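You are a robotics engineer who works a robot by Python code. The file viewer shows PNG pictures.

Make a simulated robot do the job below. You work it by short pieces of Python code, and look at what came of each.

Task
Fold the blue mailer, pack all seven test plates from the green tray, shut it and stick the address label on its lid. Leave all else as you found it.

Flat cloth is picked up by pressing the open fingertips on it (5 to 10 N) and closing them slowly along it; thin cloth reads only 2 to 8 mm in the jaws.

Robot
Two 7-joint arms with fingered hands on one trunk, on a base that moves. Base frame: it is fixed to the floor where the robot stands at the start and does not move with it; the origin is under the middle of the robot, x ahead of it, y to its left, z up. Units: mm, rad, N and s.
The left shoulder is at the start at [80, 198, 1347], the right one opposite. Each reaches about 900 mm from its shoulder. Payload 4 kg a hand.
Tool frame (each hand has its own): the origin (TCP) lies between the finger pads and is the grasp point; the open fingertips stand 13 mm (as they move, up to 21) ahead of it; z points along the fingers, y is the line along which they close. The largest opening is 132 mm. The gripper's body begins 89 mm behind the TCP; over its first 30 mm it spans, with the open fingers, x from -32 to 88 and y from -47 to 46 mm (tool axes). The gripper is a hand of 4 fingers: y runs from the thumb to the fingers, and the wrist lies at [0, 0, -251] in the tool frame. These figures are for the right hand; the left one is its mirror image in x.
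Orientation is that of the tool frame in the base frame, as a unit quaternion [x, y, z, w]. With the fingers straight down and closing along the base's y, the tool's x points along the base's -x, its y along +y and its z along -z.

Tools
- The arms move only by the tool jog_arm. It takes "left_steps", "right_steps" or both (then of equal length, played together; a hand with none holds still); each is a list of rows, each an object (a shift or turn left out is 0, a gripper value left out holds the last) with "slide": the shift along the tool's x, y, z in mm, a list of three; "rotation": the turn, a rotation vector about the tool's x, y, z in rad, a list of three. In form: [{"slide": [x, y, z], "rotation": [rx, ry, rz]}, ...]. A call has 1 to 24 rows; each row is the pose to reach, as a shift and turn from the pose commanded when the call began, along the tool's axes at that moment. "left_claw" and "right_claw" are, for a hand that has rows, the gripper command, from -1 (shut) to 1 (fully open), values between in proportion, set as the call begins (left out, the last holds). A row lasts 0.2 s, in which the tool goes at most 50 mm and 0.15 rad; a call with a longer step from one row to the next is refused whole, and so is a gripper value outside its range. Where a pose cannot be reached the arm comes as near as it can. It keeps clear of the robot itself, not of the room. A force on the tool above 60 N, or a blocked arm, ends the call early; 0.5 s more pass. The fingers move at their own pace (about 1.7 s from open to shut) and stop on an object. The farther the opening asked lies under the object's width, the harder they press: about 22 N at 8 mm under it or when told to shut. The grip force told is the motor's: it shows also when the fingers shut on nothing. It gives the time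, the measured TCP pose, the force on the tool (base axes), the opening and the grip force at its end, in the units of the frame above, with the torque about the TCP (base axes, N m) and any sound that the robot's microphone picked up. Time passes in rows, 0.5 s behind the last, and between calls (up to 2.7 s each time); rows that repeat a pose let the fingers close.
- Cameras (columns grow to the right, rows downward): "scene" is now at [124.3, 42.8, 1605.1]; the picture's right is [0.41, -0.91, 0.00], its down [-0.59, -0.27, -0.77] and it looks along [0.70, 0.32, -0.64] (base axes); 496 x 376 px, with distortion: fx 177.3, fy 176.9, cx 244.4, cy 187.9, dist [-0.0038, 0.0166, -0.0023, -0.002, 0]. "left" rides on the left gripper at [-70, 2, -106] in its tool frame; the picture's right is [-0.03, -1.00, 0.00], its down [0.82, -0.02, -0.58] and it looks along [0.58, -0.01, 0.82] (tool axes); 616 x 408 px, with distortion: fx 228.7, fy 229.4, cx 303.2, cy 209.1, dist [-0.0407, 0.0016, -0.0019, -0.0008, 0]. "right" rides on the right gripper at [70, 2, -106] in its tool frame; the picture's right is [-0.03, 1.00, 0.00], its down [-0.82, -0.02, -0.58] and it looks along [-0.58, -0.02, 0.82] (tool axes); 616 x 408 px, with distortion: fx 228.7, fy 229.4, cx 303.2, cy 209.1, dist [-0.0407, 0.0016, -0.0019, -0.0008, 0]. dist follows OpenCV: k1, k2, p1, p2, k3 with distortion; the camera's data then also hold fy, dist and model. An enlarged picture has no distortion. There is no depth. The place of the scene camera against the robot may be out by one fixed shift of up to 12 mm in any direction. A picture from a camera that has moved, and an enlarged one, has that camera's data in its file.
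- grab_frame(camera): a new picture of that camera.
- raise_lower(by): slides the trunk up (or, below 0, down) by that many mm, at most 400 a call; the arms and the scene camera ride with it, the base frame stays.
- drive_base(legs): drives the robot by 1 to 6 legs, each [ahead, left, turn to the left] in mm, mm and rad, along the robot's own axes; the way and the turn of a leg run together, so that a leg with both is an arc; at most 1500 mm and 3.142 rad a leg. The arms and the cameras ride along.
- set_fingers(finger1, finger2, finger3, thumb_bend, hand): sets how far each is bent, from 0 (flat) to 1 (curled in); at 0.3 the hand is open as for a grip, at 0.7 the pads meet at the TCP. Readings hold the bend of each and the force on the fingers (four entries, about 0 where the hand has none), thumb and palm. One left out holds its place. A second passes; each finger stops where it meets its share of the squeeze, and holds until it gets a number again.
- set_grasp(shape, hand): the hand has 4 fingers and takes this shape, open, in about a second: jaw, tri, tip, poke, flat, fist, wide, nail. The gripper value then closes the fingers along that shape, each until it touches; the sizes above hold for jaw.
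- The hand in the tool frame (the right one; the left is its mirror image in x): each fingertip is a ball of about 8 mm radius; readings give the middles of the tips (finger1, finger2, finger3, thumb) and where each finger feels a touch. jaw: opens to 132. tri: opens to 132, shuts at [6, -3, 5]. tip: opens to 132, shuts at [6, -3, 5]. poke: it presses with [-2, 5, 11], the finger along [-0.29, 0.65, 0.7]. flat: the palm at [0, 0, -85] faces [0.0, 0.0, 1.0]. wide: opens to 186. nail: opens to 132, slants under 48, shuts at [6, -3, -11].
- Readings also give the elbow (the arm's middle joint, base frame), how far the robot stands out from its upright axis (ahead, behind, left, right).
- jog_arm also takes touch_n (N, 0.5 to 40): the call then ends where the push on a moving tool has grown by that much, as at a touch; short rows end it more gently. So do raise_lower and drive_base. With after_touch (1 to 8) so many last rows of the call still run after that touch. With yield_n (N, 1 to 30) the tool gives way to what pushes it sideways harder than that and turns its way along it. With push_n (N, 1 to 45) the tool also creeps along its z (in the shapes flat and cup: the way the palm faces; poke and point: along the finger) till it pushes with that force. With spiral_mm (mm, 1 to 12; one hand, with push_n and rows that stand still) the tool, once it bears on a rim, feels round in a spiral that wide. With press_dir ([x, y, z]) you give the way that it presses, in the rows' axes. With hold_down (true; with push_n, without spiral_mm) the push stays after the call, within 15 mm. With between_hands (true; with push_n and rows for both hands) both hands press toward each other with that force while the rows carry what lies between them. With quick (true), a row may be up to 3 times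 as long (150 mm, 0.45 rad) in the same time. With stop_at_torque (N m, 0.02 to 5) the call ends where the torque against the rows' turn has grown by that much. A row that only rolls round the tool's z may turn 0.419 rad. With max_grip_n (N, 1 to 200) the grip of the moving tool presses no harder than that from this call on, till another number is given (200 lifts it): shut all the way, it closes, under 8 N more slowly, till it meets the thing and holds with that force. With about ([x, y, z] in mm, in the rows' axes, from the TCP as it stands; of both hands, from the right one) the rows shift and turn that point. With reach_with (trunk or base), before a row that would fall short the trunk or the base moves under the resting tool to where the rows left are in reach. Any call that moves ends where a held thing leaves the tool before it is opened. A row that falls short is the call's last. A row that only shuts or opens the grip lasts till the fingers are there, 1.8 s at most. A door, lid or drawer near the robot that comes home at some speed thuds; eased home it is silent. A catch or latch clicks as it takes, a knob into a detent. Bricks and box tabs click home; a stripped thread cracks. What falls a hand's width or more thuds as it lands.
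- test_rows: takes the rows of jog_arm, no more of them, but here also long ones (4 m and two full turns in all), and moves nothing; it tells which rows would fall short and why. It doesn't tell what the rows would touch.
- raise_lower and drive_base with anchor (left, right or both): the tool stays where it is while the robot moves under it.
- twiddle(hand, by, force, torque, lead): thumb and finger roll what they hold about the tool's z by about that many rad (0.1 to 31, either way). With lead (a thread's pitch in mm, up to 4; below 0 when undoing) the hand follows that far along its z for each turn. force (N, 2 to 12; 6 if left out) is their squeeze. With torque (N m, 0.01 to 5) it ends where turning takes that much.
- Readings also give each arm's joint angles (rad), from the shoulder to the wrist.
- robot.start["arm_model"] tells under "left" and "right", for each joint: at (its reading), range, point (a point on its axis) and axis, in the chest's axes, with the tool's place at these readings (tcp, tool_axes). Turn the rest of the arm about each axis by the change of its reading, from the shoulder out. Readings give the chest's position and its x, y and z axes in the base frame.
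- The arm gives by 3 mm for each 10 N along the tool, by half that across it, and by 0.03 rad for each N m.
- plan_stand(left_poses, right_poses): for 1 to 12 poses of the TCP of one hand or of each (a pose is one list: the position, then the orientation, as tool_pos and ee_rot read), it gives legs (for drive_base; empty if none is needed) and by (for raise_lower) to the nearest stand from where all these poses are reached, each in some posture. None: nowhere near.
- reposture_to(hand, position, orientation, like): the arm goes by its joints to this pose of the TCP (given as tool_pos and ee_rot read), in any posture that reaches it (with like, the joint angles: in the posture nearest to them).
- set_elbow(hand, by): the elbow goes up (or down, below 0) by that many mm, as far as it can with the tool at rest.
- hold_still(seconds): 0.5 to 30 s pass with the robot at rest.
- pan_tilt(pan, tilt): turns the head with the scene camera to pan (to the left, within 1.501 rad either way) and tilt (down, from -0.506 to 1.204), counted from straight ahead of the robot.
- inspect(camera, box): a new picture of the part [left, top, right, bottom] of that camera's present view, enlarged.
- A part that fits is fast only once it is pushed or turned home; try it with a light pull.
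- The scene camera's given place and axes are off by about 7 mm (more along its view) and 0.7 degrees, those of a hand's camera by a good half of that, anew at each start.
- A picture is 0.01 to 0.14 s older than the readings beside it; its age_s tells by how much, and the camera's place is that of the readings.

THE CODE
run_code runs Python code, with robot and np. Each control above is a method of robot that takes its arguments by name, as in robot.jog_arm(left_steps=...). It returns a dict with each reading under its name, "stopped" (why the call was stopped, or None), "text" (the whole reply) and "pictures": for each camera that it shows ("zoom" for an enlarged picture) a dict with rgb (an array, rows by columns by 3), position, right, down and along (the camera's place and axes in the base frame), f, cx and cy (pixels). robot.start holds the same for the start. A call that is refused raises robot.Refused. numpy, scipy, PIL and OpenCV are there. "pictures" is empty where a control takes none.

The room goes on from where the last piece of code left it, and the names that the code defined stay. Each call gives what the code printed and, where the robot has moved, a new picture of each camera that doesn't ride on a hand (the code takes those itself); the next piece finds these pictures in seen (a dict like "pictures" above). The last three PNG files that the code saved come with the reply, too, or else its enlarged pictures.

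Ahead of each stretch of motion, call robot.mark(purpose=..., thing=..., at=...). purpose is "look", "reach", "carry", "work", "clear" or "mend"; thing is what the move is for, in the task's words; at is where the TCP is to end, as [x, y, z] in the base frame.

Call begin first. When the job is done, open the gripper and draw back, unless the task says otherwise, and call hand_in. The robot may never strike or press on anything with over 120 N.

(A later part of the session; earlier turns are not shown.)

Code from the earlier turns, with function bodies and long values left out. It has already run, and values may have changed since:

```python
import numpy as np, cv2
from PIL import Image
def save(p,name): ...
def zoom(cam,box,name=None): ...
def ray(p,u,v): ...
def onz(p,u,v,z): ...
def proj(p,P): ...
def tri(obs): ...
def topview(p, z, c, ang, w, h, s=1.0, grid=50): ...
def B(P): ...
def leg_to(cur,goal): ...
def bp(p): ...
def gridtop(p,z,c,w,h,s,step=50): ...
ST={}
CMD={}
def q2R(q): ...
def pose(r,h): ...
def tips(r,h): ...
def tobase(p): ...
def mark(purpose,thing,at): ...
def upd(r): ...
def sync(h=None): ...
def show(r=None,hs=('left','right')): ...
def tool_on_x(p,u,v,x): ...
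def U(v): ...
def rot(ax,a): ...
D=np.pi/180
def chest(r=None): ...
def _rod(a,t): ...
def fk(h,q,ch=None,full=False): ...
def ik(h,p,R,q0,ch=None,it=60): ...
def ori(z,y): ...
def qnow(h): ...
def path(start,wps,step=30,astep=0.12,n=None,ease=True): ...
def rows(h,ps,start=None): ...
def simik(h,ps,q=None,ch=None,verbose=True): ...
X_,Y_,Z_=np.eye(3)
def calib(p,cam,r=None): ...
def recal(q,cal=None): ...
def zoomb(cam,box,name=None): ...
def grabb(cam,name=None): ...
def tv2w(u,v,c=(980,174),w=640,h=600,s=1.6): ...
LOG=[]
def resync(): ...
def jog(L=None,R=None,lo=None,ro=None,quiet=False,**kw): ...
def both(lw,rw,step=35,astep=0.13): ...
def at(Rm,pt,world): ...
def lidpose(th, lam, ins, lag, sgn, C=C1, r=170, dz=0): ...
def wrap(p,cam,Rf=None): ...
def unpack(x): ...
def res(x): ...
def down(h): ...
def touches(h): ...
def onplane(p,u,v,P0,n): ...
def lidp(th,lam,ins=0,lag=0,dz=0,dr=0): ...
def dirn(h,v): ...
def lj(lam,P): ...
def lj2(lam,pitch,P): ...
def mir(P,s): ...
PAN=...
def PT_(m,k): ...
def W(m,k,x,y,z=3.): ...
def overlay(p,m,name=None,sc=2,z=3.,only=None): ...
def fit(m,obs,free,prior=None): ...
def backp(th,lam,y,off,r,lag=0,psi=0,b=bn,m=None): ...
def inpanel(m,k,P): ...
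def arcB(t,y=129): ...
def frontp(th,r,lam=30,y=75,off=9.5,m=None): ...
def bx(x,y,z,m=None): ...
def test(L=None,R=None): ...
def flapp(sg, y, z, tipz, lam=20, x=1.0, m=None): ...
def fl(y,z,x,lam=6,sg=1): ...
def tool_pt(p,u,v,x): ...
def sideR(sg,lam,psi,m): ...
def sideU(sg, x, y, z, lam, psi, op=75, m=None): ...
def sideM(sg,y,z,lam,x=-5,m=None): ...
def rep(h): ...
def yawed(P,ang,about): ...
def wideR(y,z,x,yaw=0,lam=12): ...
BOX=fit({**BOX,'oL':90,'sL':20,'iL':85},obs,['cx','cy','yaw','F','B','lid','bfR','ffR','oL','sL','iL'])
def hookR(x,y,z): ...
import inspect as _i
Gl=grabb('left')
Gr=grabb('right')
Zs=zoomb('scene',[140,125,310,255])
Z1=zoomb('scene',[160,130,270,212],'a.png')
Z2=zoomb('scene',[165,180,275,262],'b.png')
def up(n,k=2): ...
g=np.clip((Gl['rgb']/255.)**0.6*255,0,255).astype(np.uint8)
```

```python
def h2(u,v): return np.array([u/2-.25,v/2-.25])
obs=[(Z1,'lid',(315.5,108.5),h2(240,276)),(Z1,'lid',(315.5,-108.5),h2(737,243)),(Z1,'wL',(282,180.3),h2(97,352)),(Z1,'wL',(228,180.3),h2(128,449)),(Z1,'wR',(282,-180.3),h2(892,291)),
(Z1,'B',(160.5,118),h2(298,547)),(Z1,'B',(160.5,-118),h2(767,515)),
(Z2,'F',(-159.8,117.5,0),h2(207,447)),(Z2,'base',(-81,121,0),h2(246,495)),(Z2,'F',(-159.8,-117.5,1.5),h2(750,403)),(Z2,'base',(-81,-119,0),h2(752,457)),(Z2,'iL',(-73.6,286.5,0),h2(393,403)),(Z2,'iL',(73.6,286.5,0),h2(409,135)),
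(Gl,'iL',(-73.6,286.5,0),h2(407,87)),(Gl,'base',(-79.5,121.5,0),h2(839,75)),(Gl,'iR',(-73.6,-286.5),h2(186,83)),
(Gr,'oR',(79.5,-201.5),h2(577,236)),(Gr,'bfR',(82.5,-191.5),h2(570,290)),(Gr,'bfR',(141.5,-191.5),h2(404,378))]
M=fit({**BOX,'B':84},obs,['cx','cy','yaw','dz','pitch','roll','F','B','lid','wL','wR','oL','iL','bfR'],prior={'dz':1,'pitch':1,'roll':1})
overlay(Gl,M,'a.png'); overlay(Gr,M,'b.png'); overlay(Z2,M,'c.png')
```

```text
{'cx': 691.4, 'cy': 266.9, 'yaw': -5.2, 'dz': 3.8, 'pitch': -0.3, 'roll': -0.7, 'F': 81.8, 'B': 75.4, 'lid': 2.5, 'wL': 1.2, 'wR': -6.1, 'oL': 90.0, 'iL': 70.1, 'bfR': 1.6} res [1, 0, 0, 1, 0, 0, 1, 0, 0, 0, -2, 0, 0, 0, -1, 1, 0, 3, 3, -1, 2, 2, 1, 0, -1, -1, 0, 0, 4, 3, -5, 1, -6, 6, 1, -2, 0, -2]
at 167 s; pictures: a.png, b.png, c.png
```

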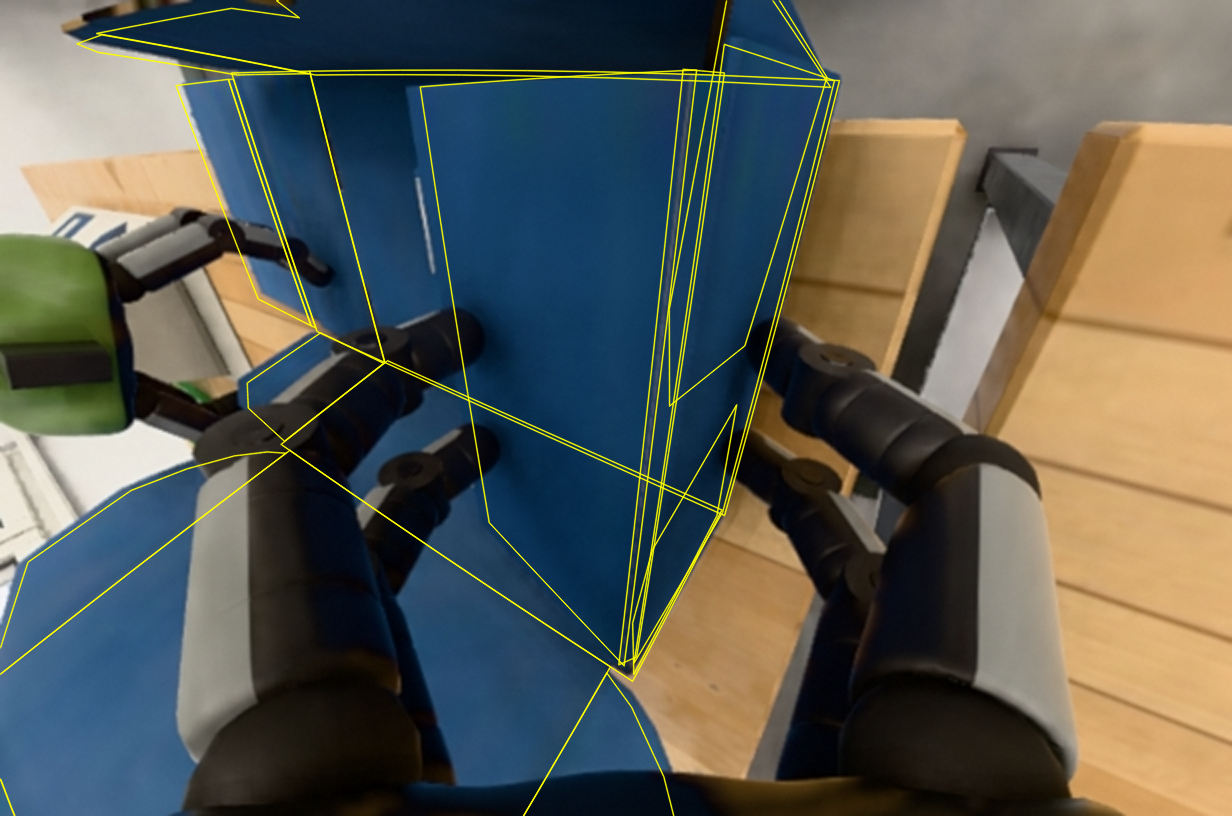

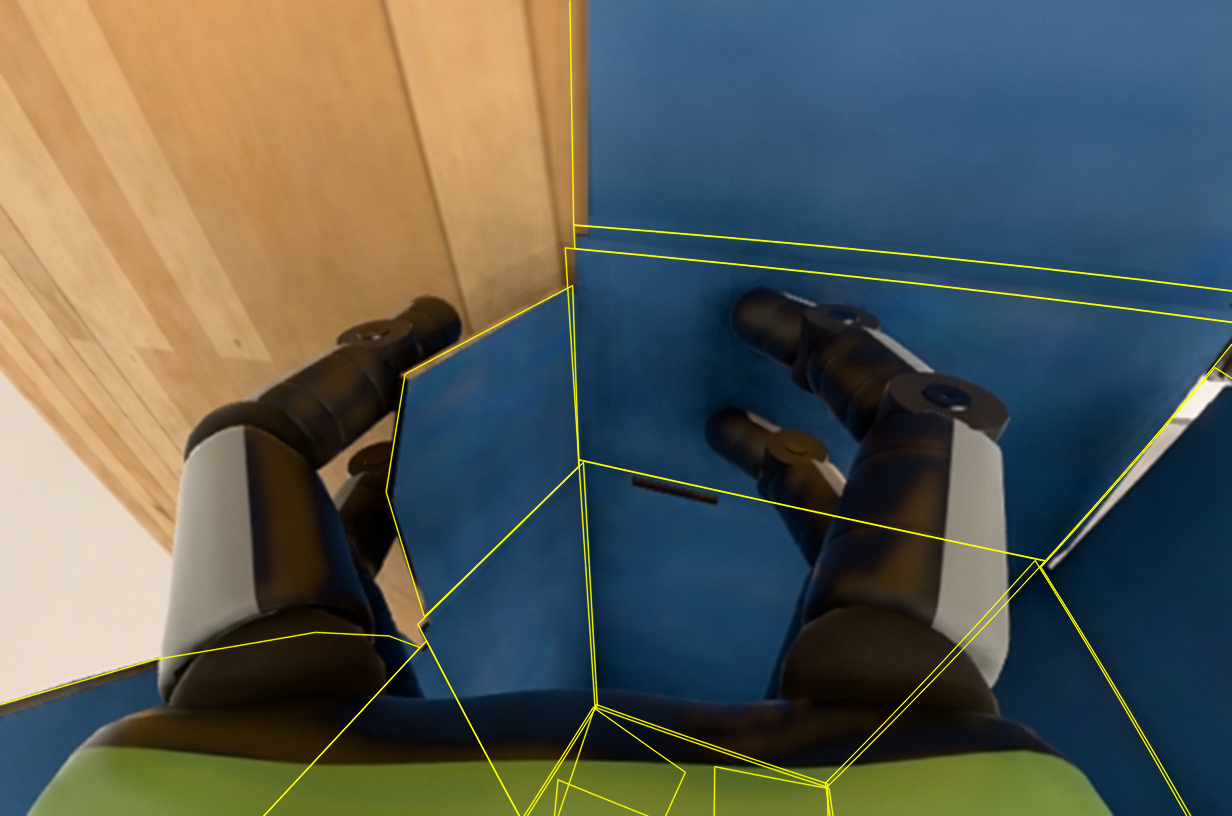

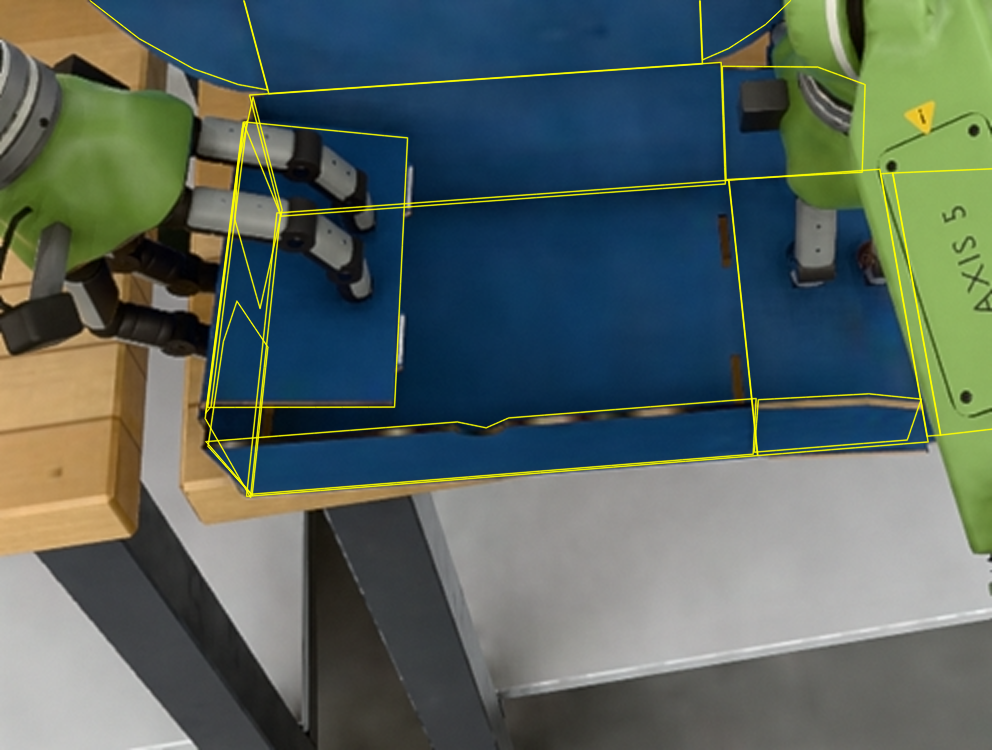

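```python
M2=fit({**M,'dz':0,'pitch':0,'roll':0},obs,['cx','cy','yaw','F','B','lid','wL','wR','oL','iL','bfR'])
OLD=dict(BOX); BOX.update(M2)
rep('right'); rep('left'); show()
print(ST['right_touch'],ST['right_finger forces']); print({k:v for k,v in ST.items() if k.startswith('right') and ('tip' in k or 'bend' in k)})
t=np.array(touches('right')[2][0]); print(proj(Gr,t)*2, proj(Gl,t)*2)
for xy in [(158,-118.5),(156,-149),(154.3,-167),(141.5,-191.5)]: print(xy,inpanel(BOX,'base',W(BOX,'bfR',*xy,0)))
print(inpanel(BOX,'base',pose(ST,'right')[0]))
Zr=zoomb('right',[130,130,330,340],'a.png')
Zl=zoomb('left',[0,80,220,260],'b.png')
```

```text
{'cx': 691.7, 'cy': 268.3, 'yaw': -4.8, 'F': 82.6, 'B': 72.6, 'lid': 4.9, 'wL': 2.5, 'wR': -7.0, 'oL': 89.8, 'iL': 68.2, 'bfR': 0.3} res [3, -1, 0, 2, 1, 0, 2, 0, -1, 1, -2, 0, -2, 0, 0, 1, -1, 5, 3, -1, 1, 3, 1, 0, -1, 0, 0, 0, 7, 2, 2, 3, -4, 6, 1, -4, 1, -10]
[[43.6, -192.0, 19.0], [44.9, -155.0, 21.4], [97.8, -154.0, 27.6], [94.6, -190.7, 30.3]] [None, None, [86.0, -151.4, 77.7], None]
[[-17.9, 57.2, 84.1], [17.8, 57.0, 84.3], [17.3, 125.9, 38.7], [-19.5, 125.4, 39.5]] [[-18.2, 59.0, 76.6], None, [18.8, 118.3, 39.3], None]
t 166.3 stopped: None
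left p [699.5 361.8 945.6] z [-0.04 -0.54 -0.84] y [-0.07 -0.84  0.55] F [-0.5  1.5  1.1] open 66.5 grip 0.0 ff [0.3, 0.2, 0.8, 0.0, 0.0, 0.0]
right p [736.8  91.  905.1] z [ 0.32 -0.02 -0.95] y [-0.95  0.06 -0.32] F [ 1.  -0.6  2.8] open 60.5 grip 20.5 ff [0.0, 0.0, 1.7, 0.1, 0.0, 0.0]
  | left_touch: [[-18.5, 35.0, 9.8], -, [18.8, -34.9, 8.9], -] | right_touch: [-, -, [-21.0, -42.1, -41.1], -] | right joints allow a turn about the tool's z of: [3.491, -2.618]
[None, None, [-21.0, -42.1, -41.1], None] [0.0, 0.0, 1.7, 0.1, 0.0, 0.0]
{'right_bend': [0.65, 0.68, 0.51, 0.45], 'right_fingertips': [[18.7, 17.6, 0.7], [-18.2, 14.9, -0.9], [-18.2, -37.2, 10.1], [18.4, -34.4, 6.3]]}
[[440.27366173 537.90067595]] [[260.17405044 403.01147845]]
(158, -118.5) [ 104.4 -118.5   76. ]
(156, -149) [ 103.6 -149.    74.1]
(154.3, -167) [ 103.  -167.    72.5]
(141.5, -191.5) [  99.1 -191.5   60.3]
[  59.7 -173.    25.3]
at 167 s; pictures: a.png, b.png
```

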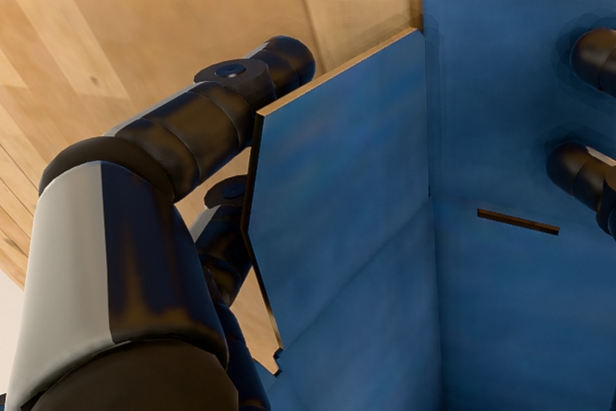

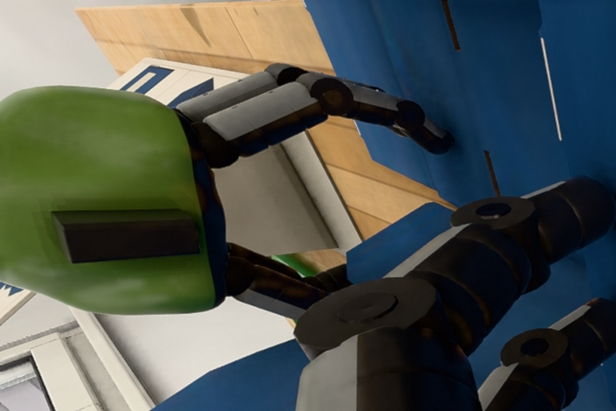

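```python
a=robot.grab_frame(camera='right'); print(a.keys()); print(a['text'][:1500])
for r in LOG[-4:]: print(r['time'],r['right_opening'],r['right_bend'],r['right_fingertips'],r['right_shape'] if 'right_shape' in r else None, r['stopped'])
print(proj(Gr,np.array(tips(ST,'right')))*2)
```

```text
dict_keys(['stopped', 'text', 'taken', 'pictures'])
taken
159.6 100.4 [0.4, 0.4, 0.39, 0.4] [[17.8, 57.1, 5.6], [-17.9, 57.7, 5.1], [-18.3, -58.6, 5.3], [18.2, -57.8, 4.4]] jaw None
163.5 131.3 [0.3, 0.3, 0.29, 0.31] [[17.6, 72.8, 4.7], [-18.2, 73.7, 5.8], [-17.6, -75.7, 4.2], [19.1, -74.1, 4.8]] wide None
164.6 130.9 [0.3, 0.3, 0.3, 0.31] [[17.6, 73.8, 5.1], [-18.2, 73.7, 5.8], [-18.6, -74.2, 4.6], [19.1, -74.1, 4.8]] wide None
166.3 60.5 [0.65, 0.68, 0.51, 0.45] [[18.7, 17.6, 0.7], [-18.2, 14.9, -0.9], [-18.2, -37.2, 10.1], [18.4, -34.4, 6.3]] wide None
[[671.80384272 311.08431409]
 [657.65724468 426.11619844]
 [498.05364401 409.80838325]
 [483.16924533 309.60148715]]
at 167 s; pictures: none, as the robot has not moved
```

```python
upd(robot.hold_still(seconds=0.5)); show(); rep('right'); rep('left'); print(ST['right_bend'],ST['right_fingertips'])
Gr=grabb('right'); print(proj(Gr,np.array(tips(ST,'right')))*2); overlay(Gr,BOX,'a.png')
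```

```text
t 168.0 stopped: None
left p [697.3 362.1 947. ] z [-0.04 -0.54 -0.84] y [-0.06 -0.84  0.54] F [-1.1  2.8  1.2] open 66.6 grip 0.0 ff [0.4, 0.3, 1.0, 0.1, 1.7, 0.1]
right p [738.2  89.2 913.2] z [ 0.32 -0.01 -0.95] y [-0.95  0.07 -0.32] F [ 4.9 -5.7 10.1] open 73.7 grip 0.0 ff [5.7, 13.6, 10.3, 0.1, 0.0, 0.0]
  | left_mean force: [-1.82, 2.12, 0.38] | left_touch: [[-18.0, 37.2, 10.8], -, [17.6, -35.4, 9.4], [-18.8, -36.1, 7.8]] | right_mean force: [6.4, -3.45, 10.2] | right_touch: [[13.9, 49.1, 13.9], [-22.9, 45.7, 13.1], [-25.6, -60.9, -53.5], -]
[[18.2, -192.0, 13.6], [21.1, -156.4, 14.8], [104.2, -156.6, 42.0], [106.0, -192.2, 42.2]] [[19.2, -188.6, 4.4], [21.7, -151.8, 6.8], [101.7, -149.5, 103.8], None]
[[-19.7, 55.8, 85.3], [15.5, 57.2, 85.7], [15.1, 126.1, 40.2], [-20.4, 125.5, 40.7]] [[-19.9, 56.8, 78.3], None, [15.3, 118.7, 40.1], [-21.1, 119.9, 40.9]]
[0.47, 0.48, 0.48, 0.48] [[17.2, 47.2, 4.8], [-18.4, 43.8, 5.2], [-17.6, -43.6, 5.8], [18.0, -45.1, 5.6]]
[[776.52865516 314.12449874]
 [743.68773877 422.85602613]
 [463.06468784 424.83664512]
 [430.40347021 317.71983745]]
at 168 s; pictures: scene, a.png
```

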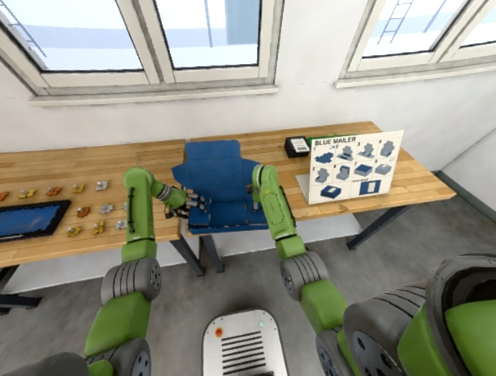

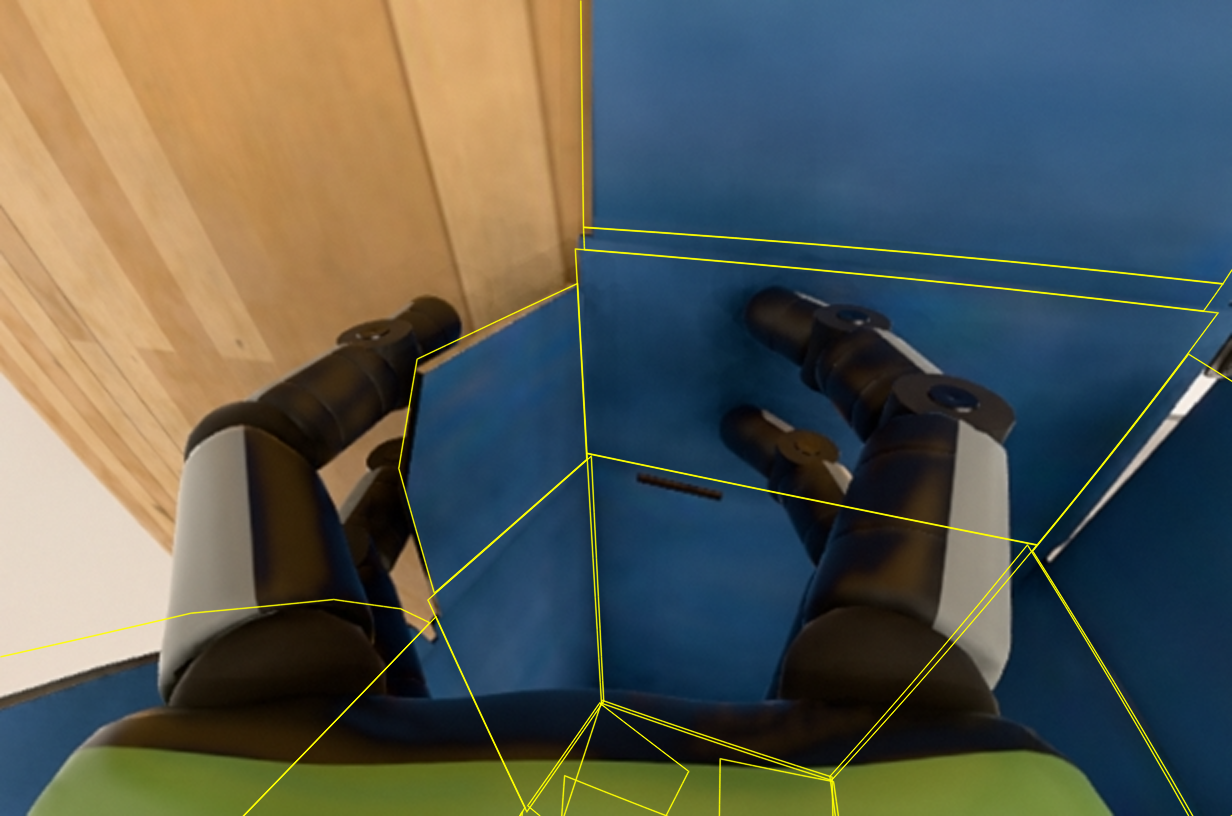

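```python
def pinchR(x,y,z,tau=20,beta=25,m=None):
    Rb,_=PT_(m or BOX,'base'); t=tau*D
    R=Rb@rot(X_,beta*D)@ori([np.sin(t),0,-np.cos(t)],[-np.cos(t),0,-np.sin(t)])
    return (bx(x,y,z,m),R)
WO=66/93
resync(); print(inpanel(BOX,'base',CMD['right'][0]),inpanel(BOX,'base',pose(ST,'right')[0]))
P1=pinchR(72,-168,36)
Rr=path(CMD['right'],[P1],step=8,astep=0.1)
print(len(Rr))
if test(R=Rr+[pinchR(77.5,-168,28)]):
    mark('mend','right corner flap of the blue mailer (stand the back wall up)',bx(77.5,-168,28))
    jog(R=Rr,ro=50*WO); rep('right'); rep('left')
    Gr=grabb('right'); overlay(Gr,BOX,'a.png'); Gl=grabb('left'); overlay(Gl,BOX,'b.png')
```

```text
[  60.9 -173.7   30.7] [  61.2 -174.6   33.4]
6
right hand would fall short: row 6, 7 (row 6: joint 5 at its end (1 is at the shoulder); short by 2.0 mm and 0.052 rad; another posture of the arm reaches the last pose; with reach_with the robot looks for a place from which the rows are in reach)
at 168 s; pictures: scene
```

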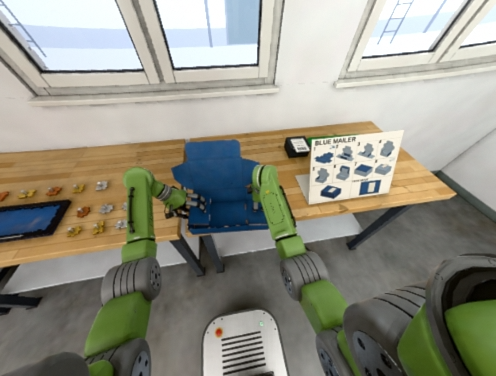

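```python
print(ST['right_joint angles'] if 'right_joint angles' in ST else [k for k in ST if 'joint' in k])
am=robot.start['arm_model']['right']; print(am.keys() if isinstance(am,dict) else am)
for tau,beta in [(20,21),(23,22),(20,18),(25,25)]:
    print(tau,beta); test(R=path(CMD['right'],[pinchR(72,-168,36,tau,beta)],step=8,astep=0.1)+[pinchR(77.5,-168,28,tau,beta)])
```

```text
[-0.108, -0.127, 1.019, 0.946, 2.522, 1.834, -0.417]
dict_keys(['at', 'range', 'point', 'axis', 'slides', 'tcp', 'tool_axes'])
20 21
every row is in reach
23 22
right hand would fall short: row 6 (row 6: joint 5 at its end (1 is at the shoulder); short by 8.0 mm and 0.017 rad; another posture of the arm reaches the last pose; with reach_with the robot looks for a place from which the rows are in reach)
20 18
every row is in reach
25 25
right hand would fall short: row 6, 7 (row 6: joint 5 at its end (1 is at the shoulder); short by 3.0 mm and 0.07 rad; another posture of the arm reaches the last pose; with reach_with the robot looks for a place from which the rows are in reach)
at 168 s; pictures: scene
```

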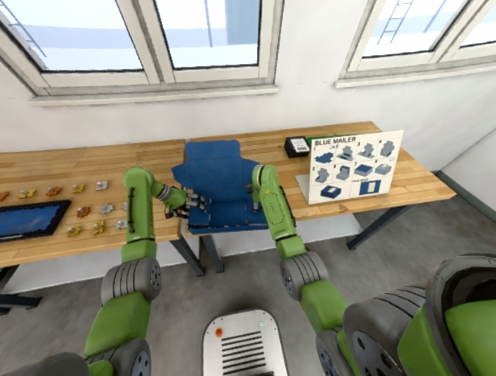

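```python
P1=pinchR(72,-170,36,20,20)
Rr=path(CMD['right'],[P1],step=8,astep=0.1)
mark('mend','right corner flap of the blue mailer (stand the back wall up)',bx(77.5,-170,28))
jog(R=Rr,ro=50*WO); rep('right'); rep('left')
Gr=grabb('right'); overlay(Gr,BOX,'a.png'); Gl=grabb('left'); overlay(Gl,BOX,'b.png')
```

```text
t 169.6 stopped: None
right p [746.   92.3 915.4] z [ 0.37  0.29 -0.88] y [-0.93  0.2  -0.32] F [ 0.6 -0.6  0.9] open 49.1 grip 0.1 ff [1.4, 0.0, 0.0, 0.0, 0.0, 0.0]
  | left_touch: [[-18.2, 35.3, 10.5], [18.4, 36.5, 9.7], -, [-19.3, -33.8, 8.4]] | right_touch: [[22.9, 31.9, 14.8], -, -, -] | right joints allow a turn about the tool's z of: [3.491, -2.443]
[[41.0, -182.4, 14.8], [39.5, -148.5, 27.0], [100.8, -156.4, 48.0], [100.9, -190.4, 35.1]] [[43.7, -183.8, 4.5], None, None, None]
[[-20.0, 56.0, 85.5], [15.7, 56.8, 85.8], [15.3, 125.7, 40.2], [-20.2, 124.3, 41.1]] [[-20.1, 58.1, 77.7], [16.6, 57.9, 79.2], None, [-21.4, 117.2, 41.7]]
at 170 s; pictures: scene, a.png, b.png
```

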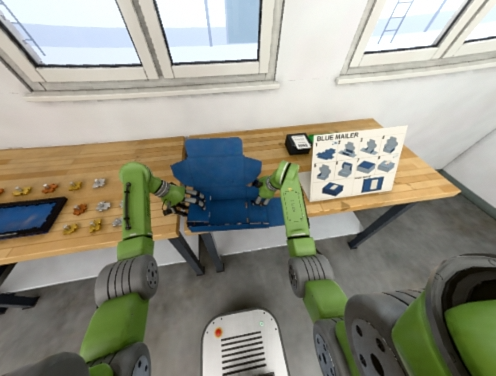

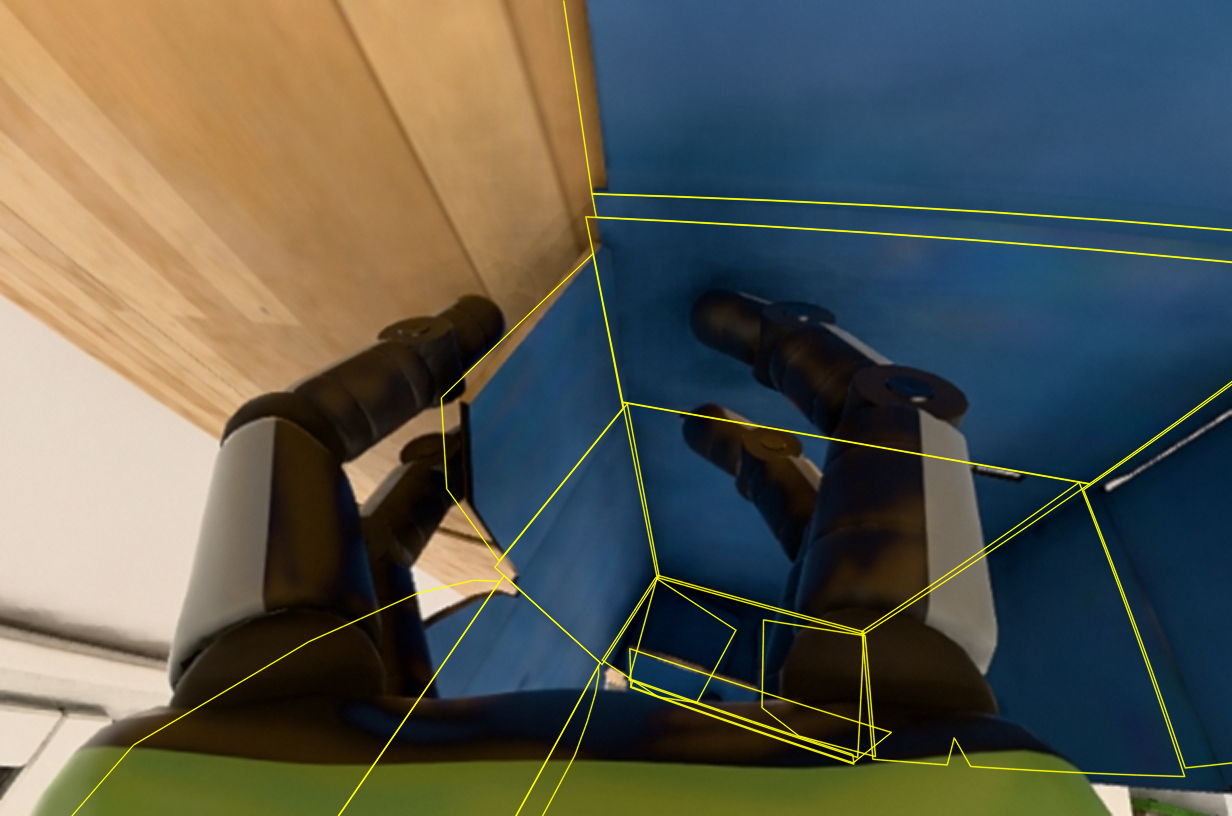

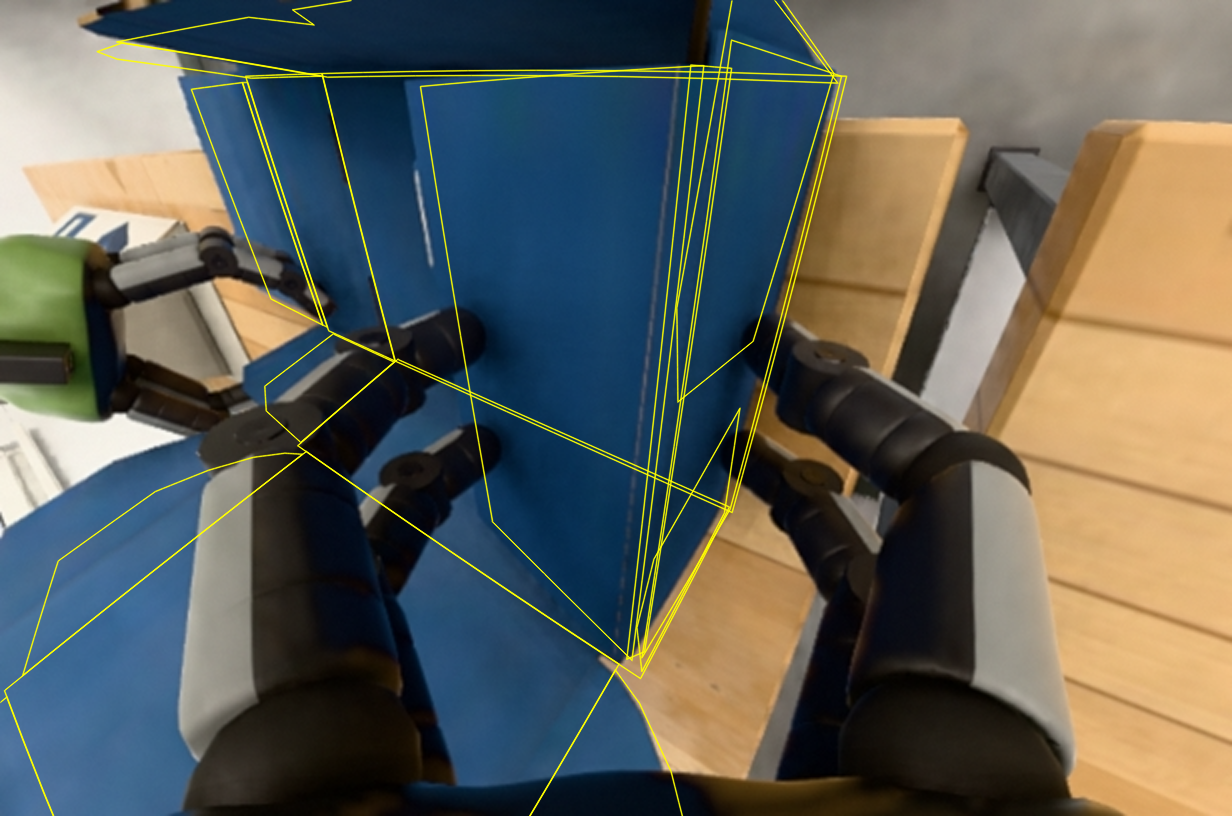

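```python
P2=pinchR(77,-171,30,19,20)
Rr=path(CMD['right'],[P2],n=4)+[P2]*2
jog(R=Rr,ro=0,max_grip_n=18); rep('right'); rep('left')
Gr=grabb('right'); overlay(Gr,{**BOX,'B':88,'lid':0},'a.png'); Gl=grabb('left'); overlay(Gl,{**BOX,'B':88,'lid':0},'b.png')
Z1=zoomb('scene',[160,130,290,250]); overlay(Z1,{**BOX,'B':88,'lid':0},'c.png')
```

```text
t 171.3 stopped: None
right p [755.6  94.4 907.5] z [ 0.35  0.3  -0.89] y [-0.93  0.19 -0.3 ] F [-0.8 -0.6  1.5] open 1.6 grip 0.1 ff [2.3, 0.0, 0.0, 0.0, 1.0, 0.0]
  | left_mean force: [-0.28, 0.26, 0.86] | left_touch: [[-18.0, 36.3, 10.0], [18.6, 35.4, 9.9], -, -] | right_mean force: [-1.1, -0.61, 3.14] | right_touch: [[21.0, 9.9, 11.7], -, -, [16.8, -9.7, -16.9]] | right joints allow a turn about the tool's z of: [3.491, -2.443]
[[67.4, -181.4, 14.0], [67.7, -147.3, 26.2], [91.2, -151.2, 32.7], [85.9, -182.9, 18.1]] [[72.4, -182.8, 7.1], None, None, [81.8, -190.3, 39.9]]
[[-19.8, 56.1, 85.4], [15.9, 56.9, 85.7], [15.5, 125.8, 40.1], [-20.0, 125.3, 41.2]] [[-19.5, 57.7, 78.6], [17.0, 58.7, 78.3], None, None]
at 171 s; pictures: scene, a.png, b.png, c.png
```

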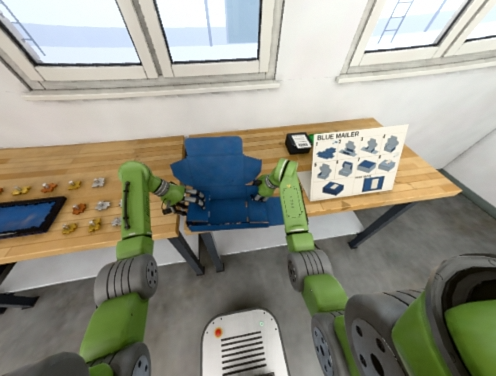

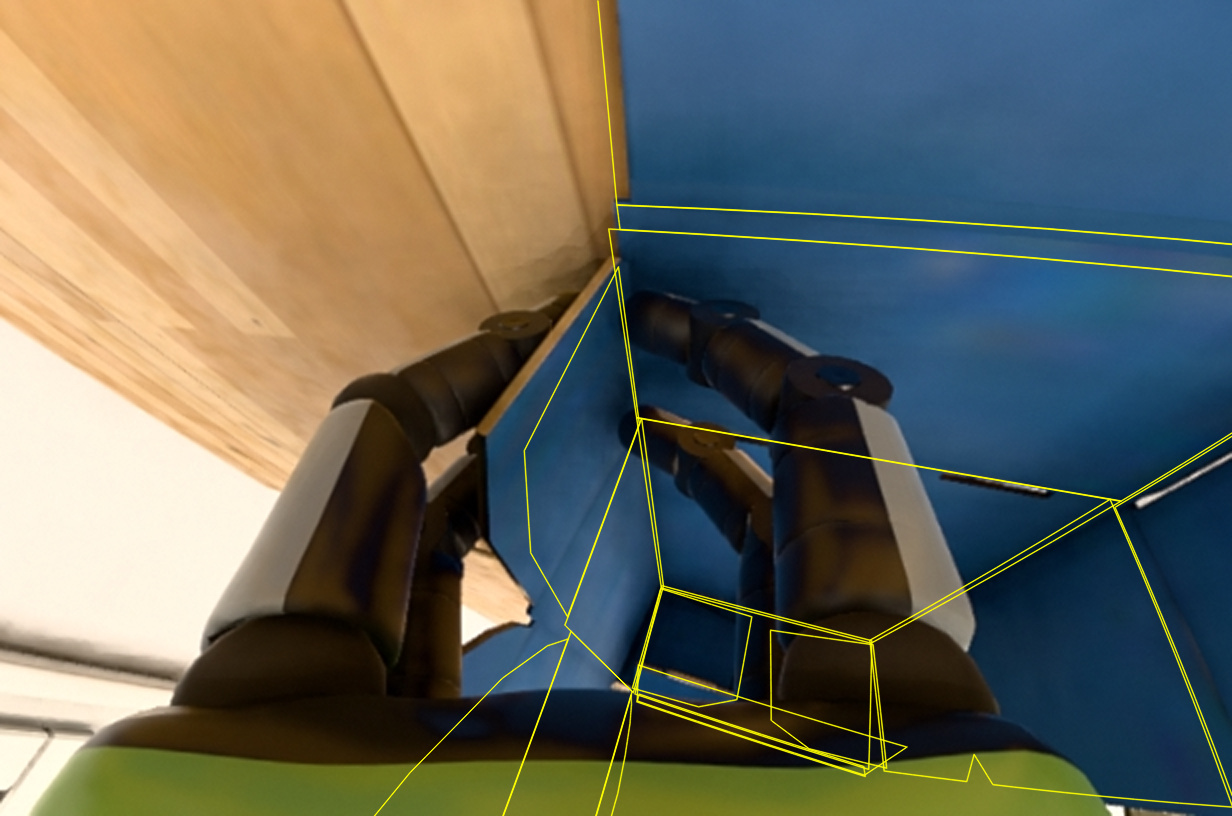

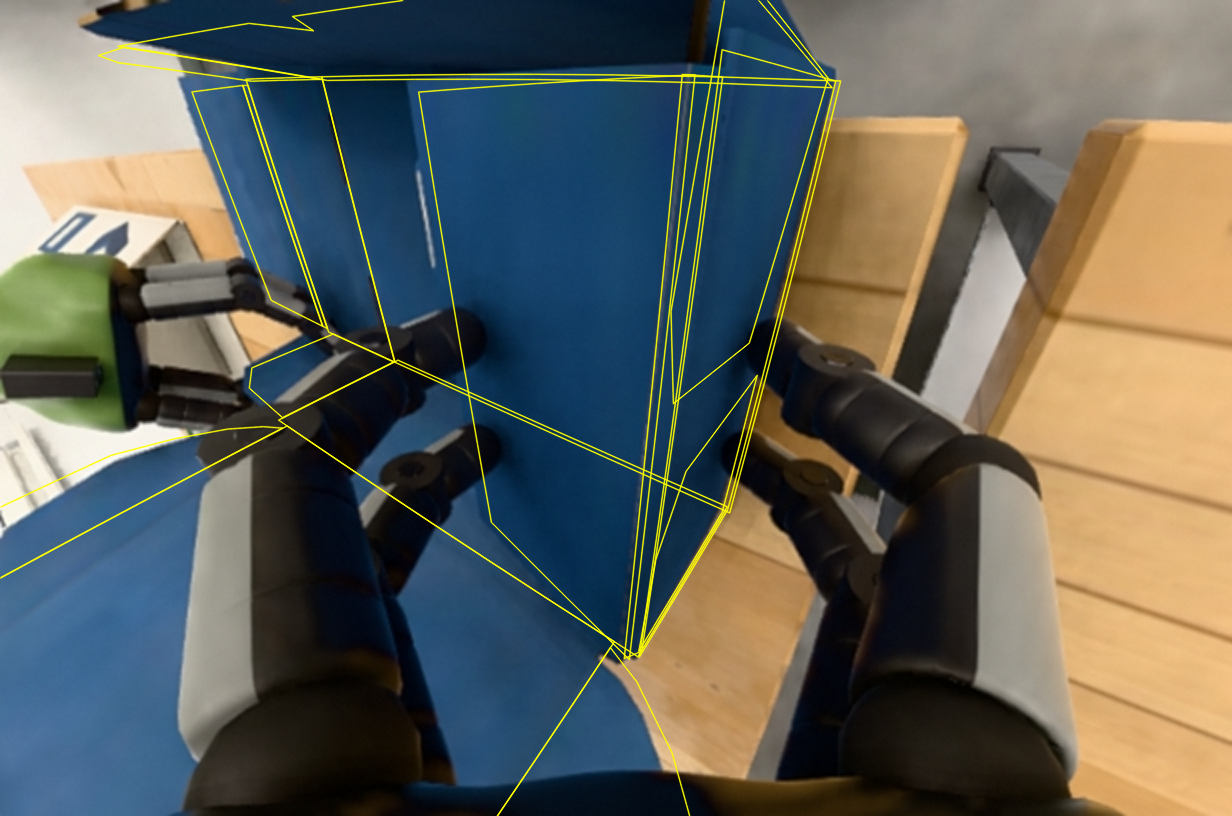

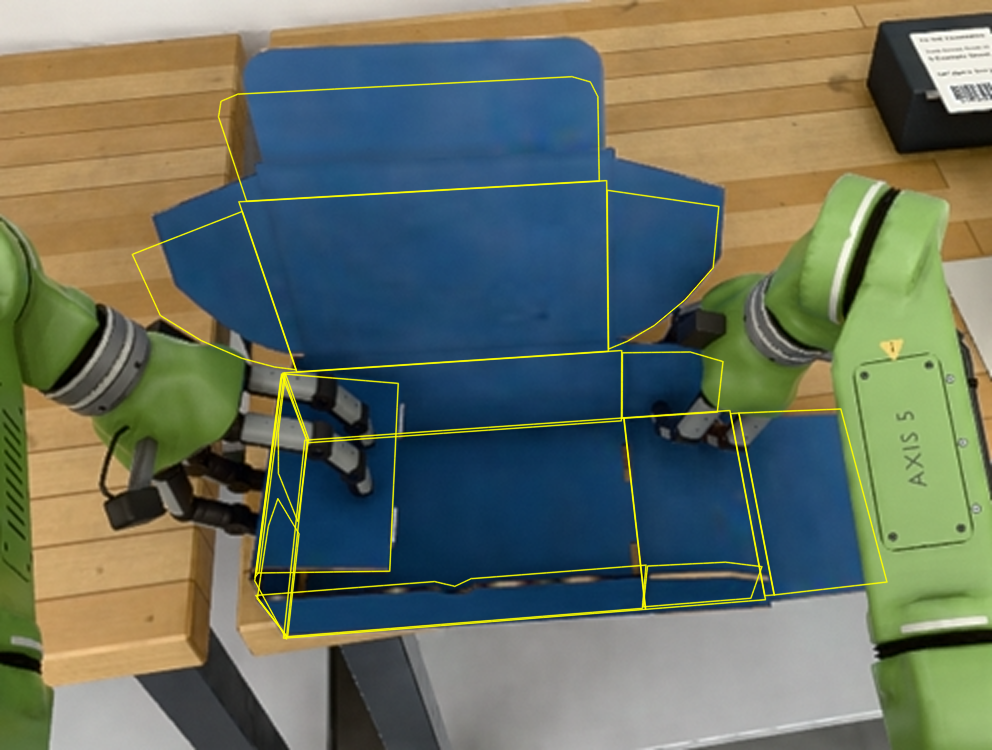

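```python
upd(robot.hold_still(seconds=0.5)); show(); rep('right'); print(ST['right_bend'],ST['right_fingertips'])
Gr=grabb('right'); overlay(Gr,{**BOX,'B':88,'lid':0},'a.png'); Gl=grabb('left')
Z1=zoomb('scene',[160,130,290,250]); overlay(Z1,{**BOX,'B':88,'lid':0},'c.png')
```

```text
t 171.8 stopped: None
left p [698.6 361.5 947. ] z [-0.04 -0.54 -0.84] y [-0.07 -0.84  0.55] F [-0.5  0.4  0.4] open 66.2 grip 0.0 ff [0.6, 0.4, 0.0, 0.0, 0.1, 0.0]
right p [755.7  94.4 907.3] z [ 0.35  0.3  -0.89] y [-0.93  0.19 -0.3 ] F [-0.5  0.3 -0.3] open 0.0 grip 18.2 ff [3.2, 3.5, 3.2, 0.0, 2.9, 0.1]
  | left_mean force: [-0.72, 0.41, 0.55] | left_touch: [[-17.9, 35.3, 9.6], [18.0, 36.6, 10.1], -, -] | right_mean force: [-0.31, -0.41, 1.17] | right_touch: [[19.1, 6.6, 7.9], [-18.7, 4.0, 8.2], [-19.3, -2.4, 2.8], [18.5, 0.1, 0.8]]
[[68.5, -182.0, 13.2], [72.1, -148.5, 27.1], [87.7, -149.7, 30.4], [84.6, -184.5, 18.2]] [[74.5, -182.6, 11.9], [77.1, -147.4, 25.4], [81.5, -149.2, 32.4], [78.5, -185.1, 20.4]]
[0.68, 0.69, 0.7, 0.7] [[18.0, 12.0, 5.0], [-18.2, 8.2, 4.7], [-18.2, -7.8, 6.4], [18.7, -5.0, 5.0]]
at 172 s; pictures: scene, a.png, c.png
```

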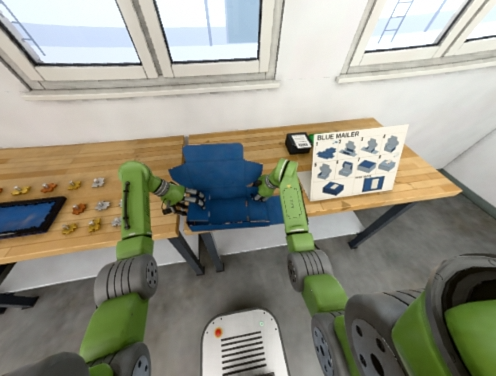

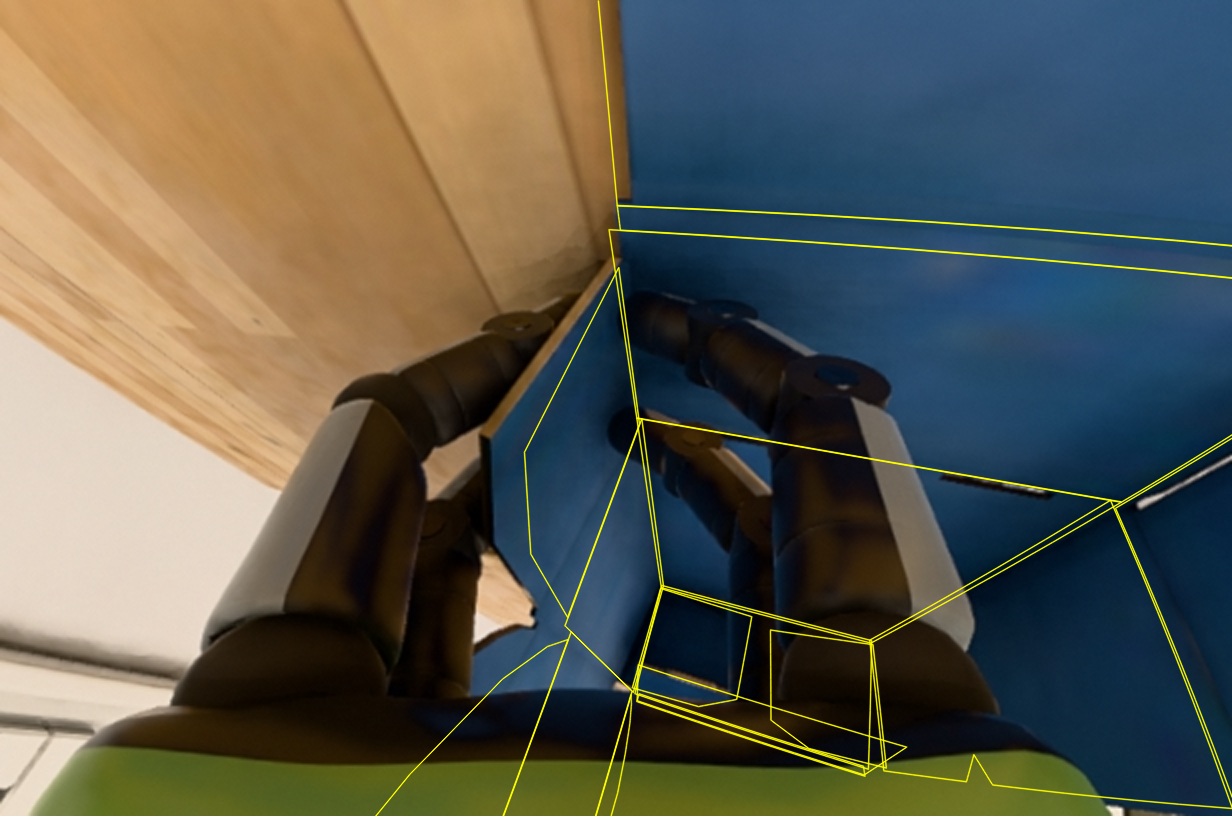

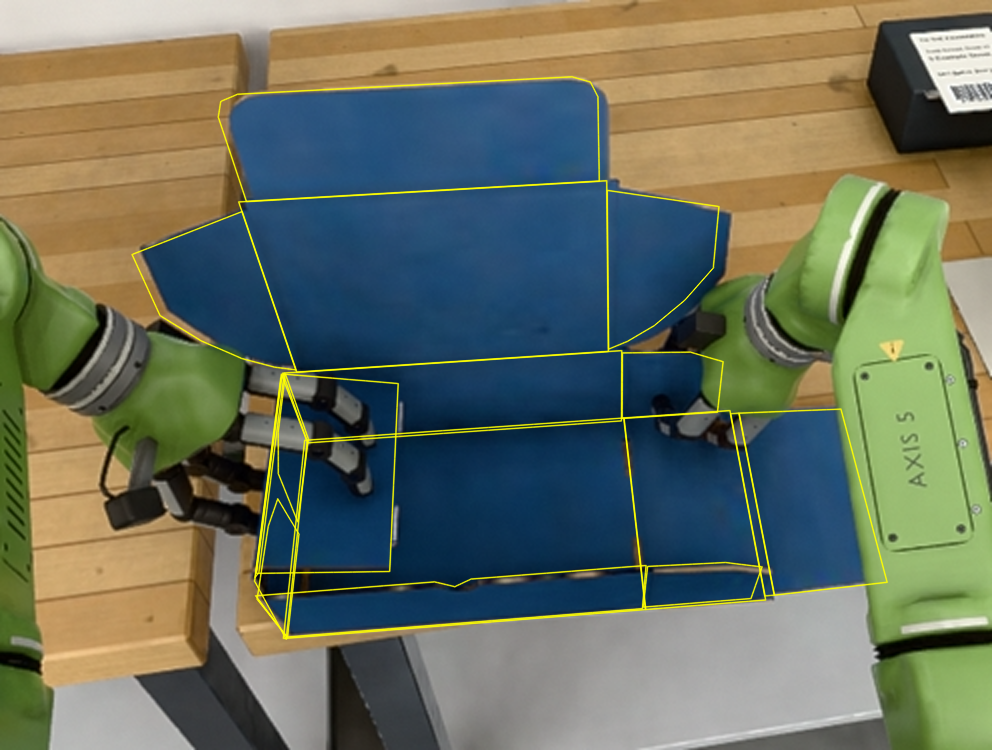

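```python
def about(P0,R1,pt): return at(R1,pt,P0[0]+P0[1]@np.array(pt,float))
for tau,beta in [(30,18),(30,15),(29,12)]:
    P3=about(CMD['right'],pinchR(0,0,0,tau,beta)[1],[18,8,5])
    Rr=path(CMD['right'],[P3],n=4)
    print(tau,beta,inpanel(BOX,'base',P3[0]))
    if test(R=Rr):
        mark('work','back wall of the blue mailer',P3[0])
        jog(R=Rr+[P3]*2); rep('right'); rep('left'); break
Gr=grabb('right'); overlay(Gr,{**BOX,'B':88,'lid':0},'a.png'); Gl=grabb('left'); overlay(Gl,{**BOX,'B':88,'lid':0},'b.png')
Z1=zoomb('scene',[160,130,290,250]); overlay(Z1,{**BOX,'B':88,'lid':0},'c.png')
```

```text
30 18 [  76.9 -167.6   27.2]
every row is in reach
t 173.6 stopped: None
right p [753.5  93.5 907. ] z [ 0.51  0.23 -0.83] y [-0.86  0.23 -0.46] F [0.2 1.7 2.1] open 0.0 grip 17.7 ff [16.6, 19.1, 16.7, 0.0, 17.9, 0.1]
  | left_mean force: [-0.11, -0.4, 0.92] | left_touch: [[-18.7, 35.3, 11.5], [19.3, 35.9, 10.6], -, -] | right_mean force: [-0.35, -0.25, 1.66] | right_touch: [[20.0, 6.8, 10.6], [-14.6, 3.8, 11.3], [-19.0, -3.0, 3.2], [18.0, 0.2, 3.6]] | right joints allow a turn about the tool's z of: [3.316, -2.618]
[[68.8, -184.0, 13.2], [71.8, -150.3, 25.6], [86.2, -151.8, 32.8], [82.5, -185.9, 19.8]] [[75.3, -184.1, 9.0], [78.4, -151.5, 20.6], [80.4, -150.6, 31.9], [77.6, -185.1, 18.5]]
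[[-18.3, 56.1, 84.9], [16.7, 56.6, 85.7], [16.3, 125.5, 40.1], [-19.2, 125.0, 41.2]] [[-19.5, 57.5, 76.8], [18.5, 57.7, 78.0], None, None]
at 174 s; pictures: scene, a.png, b.png, c.png
```

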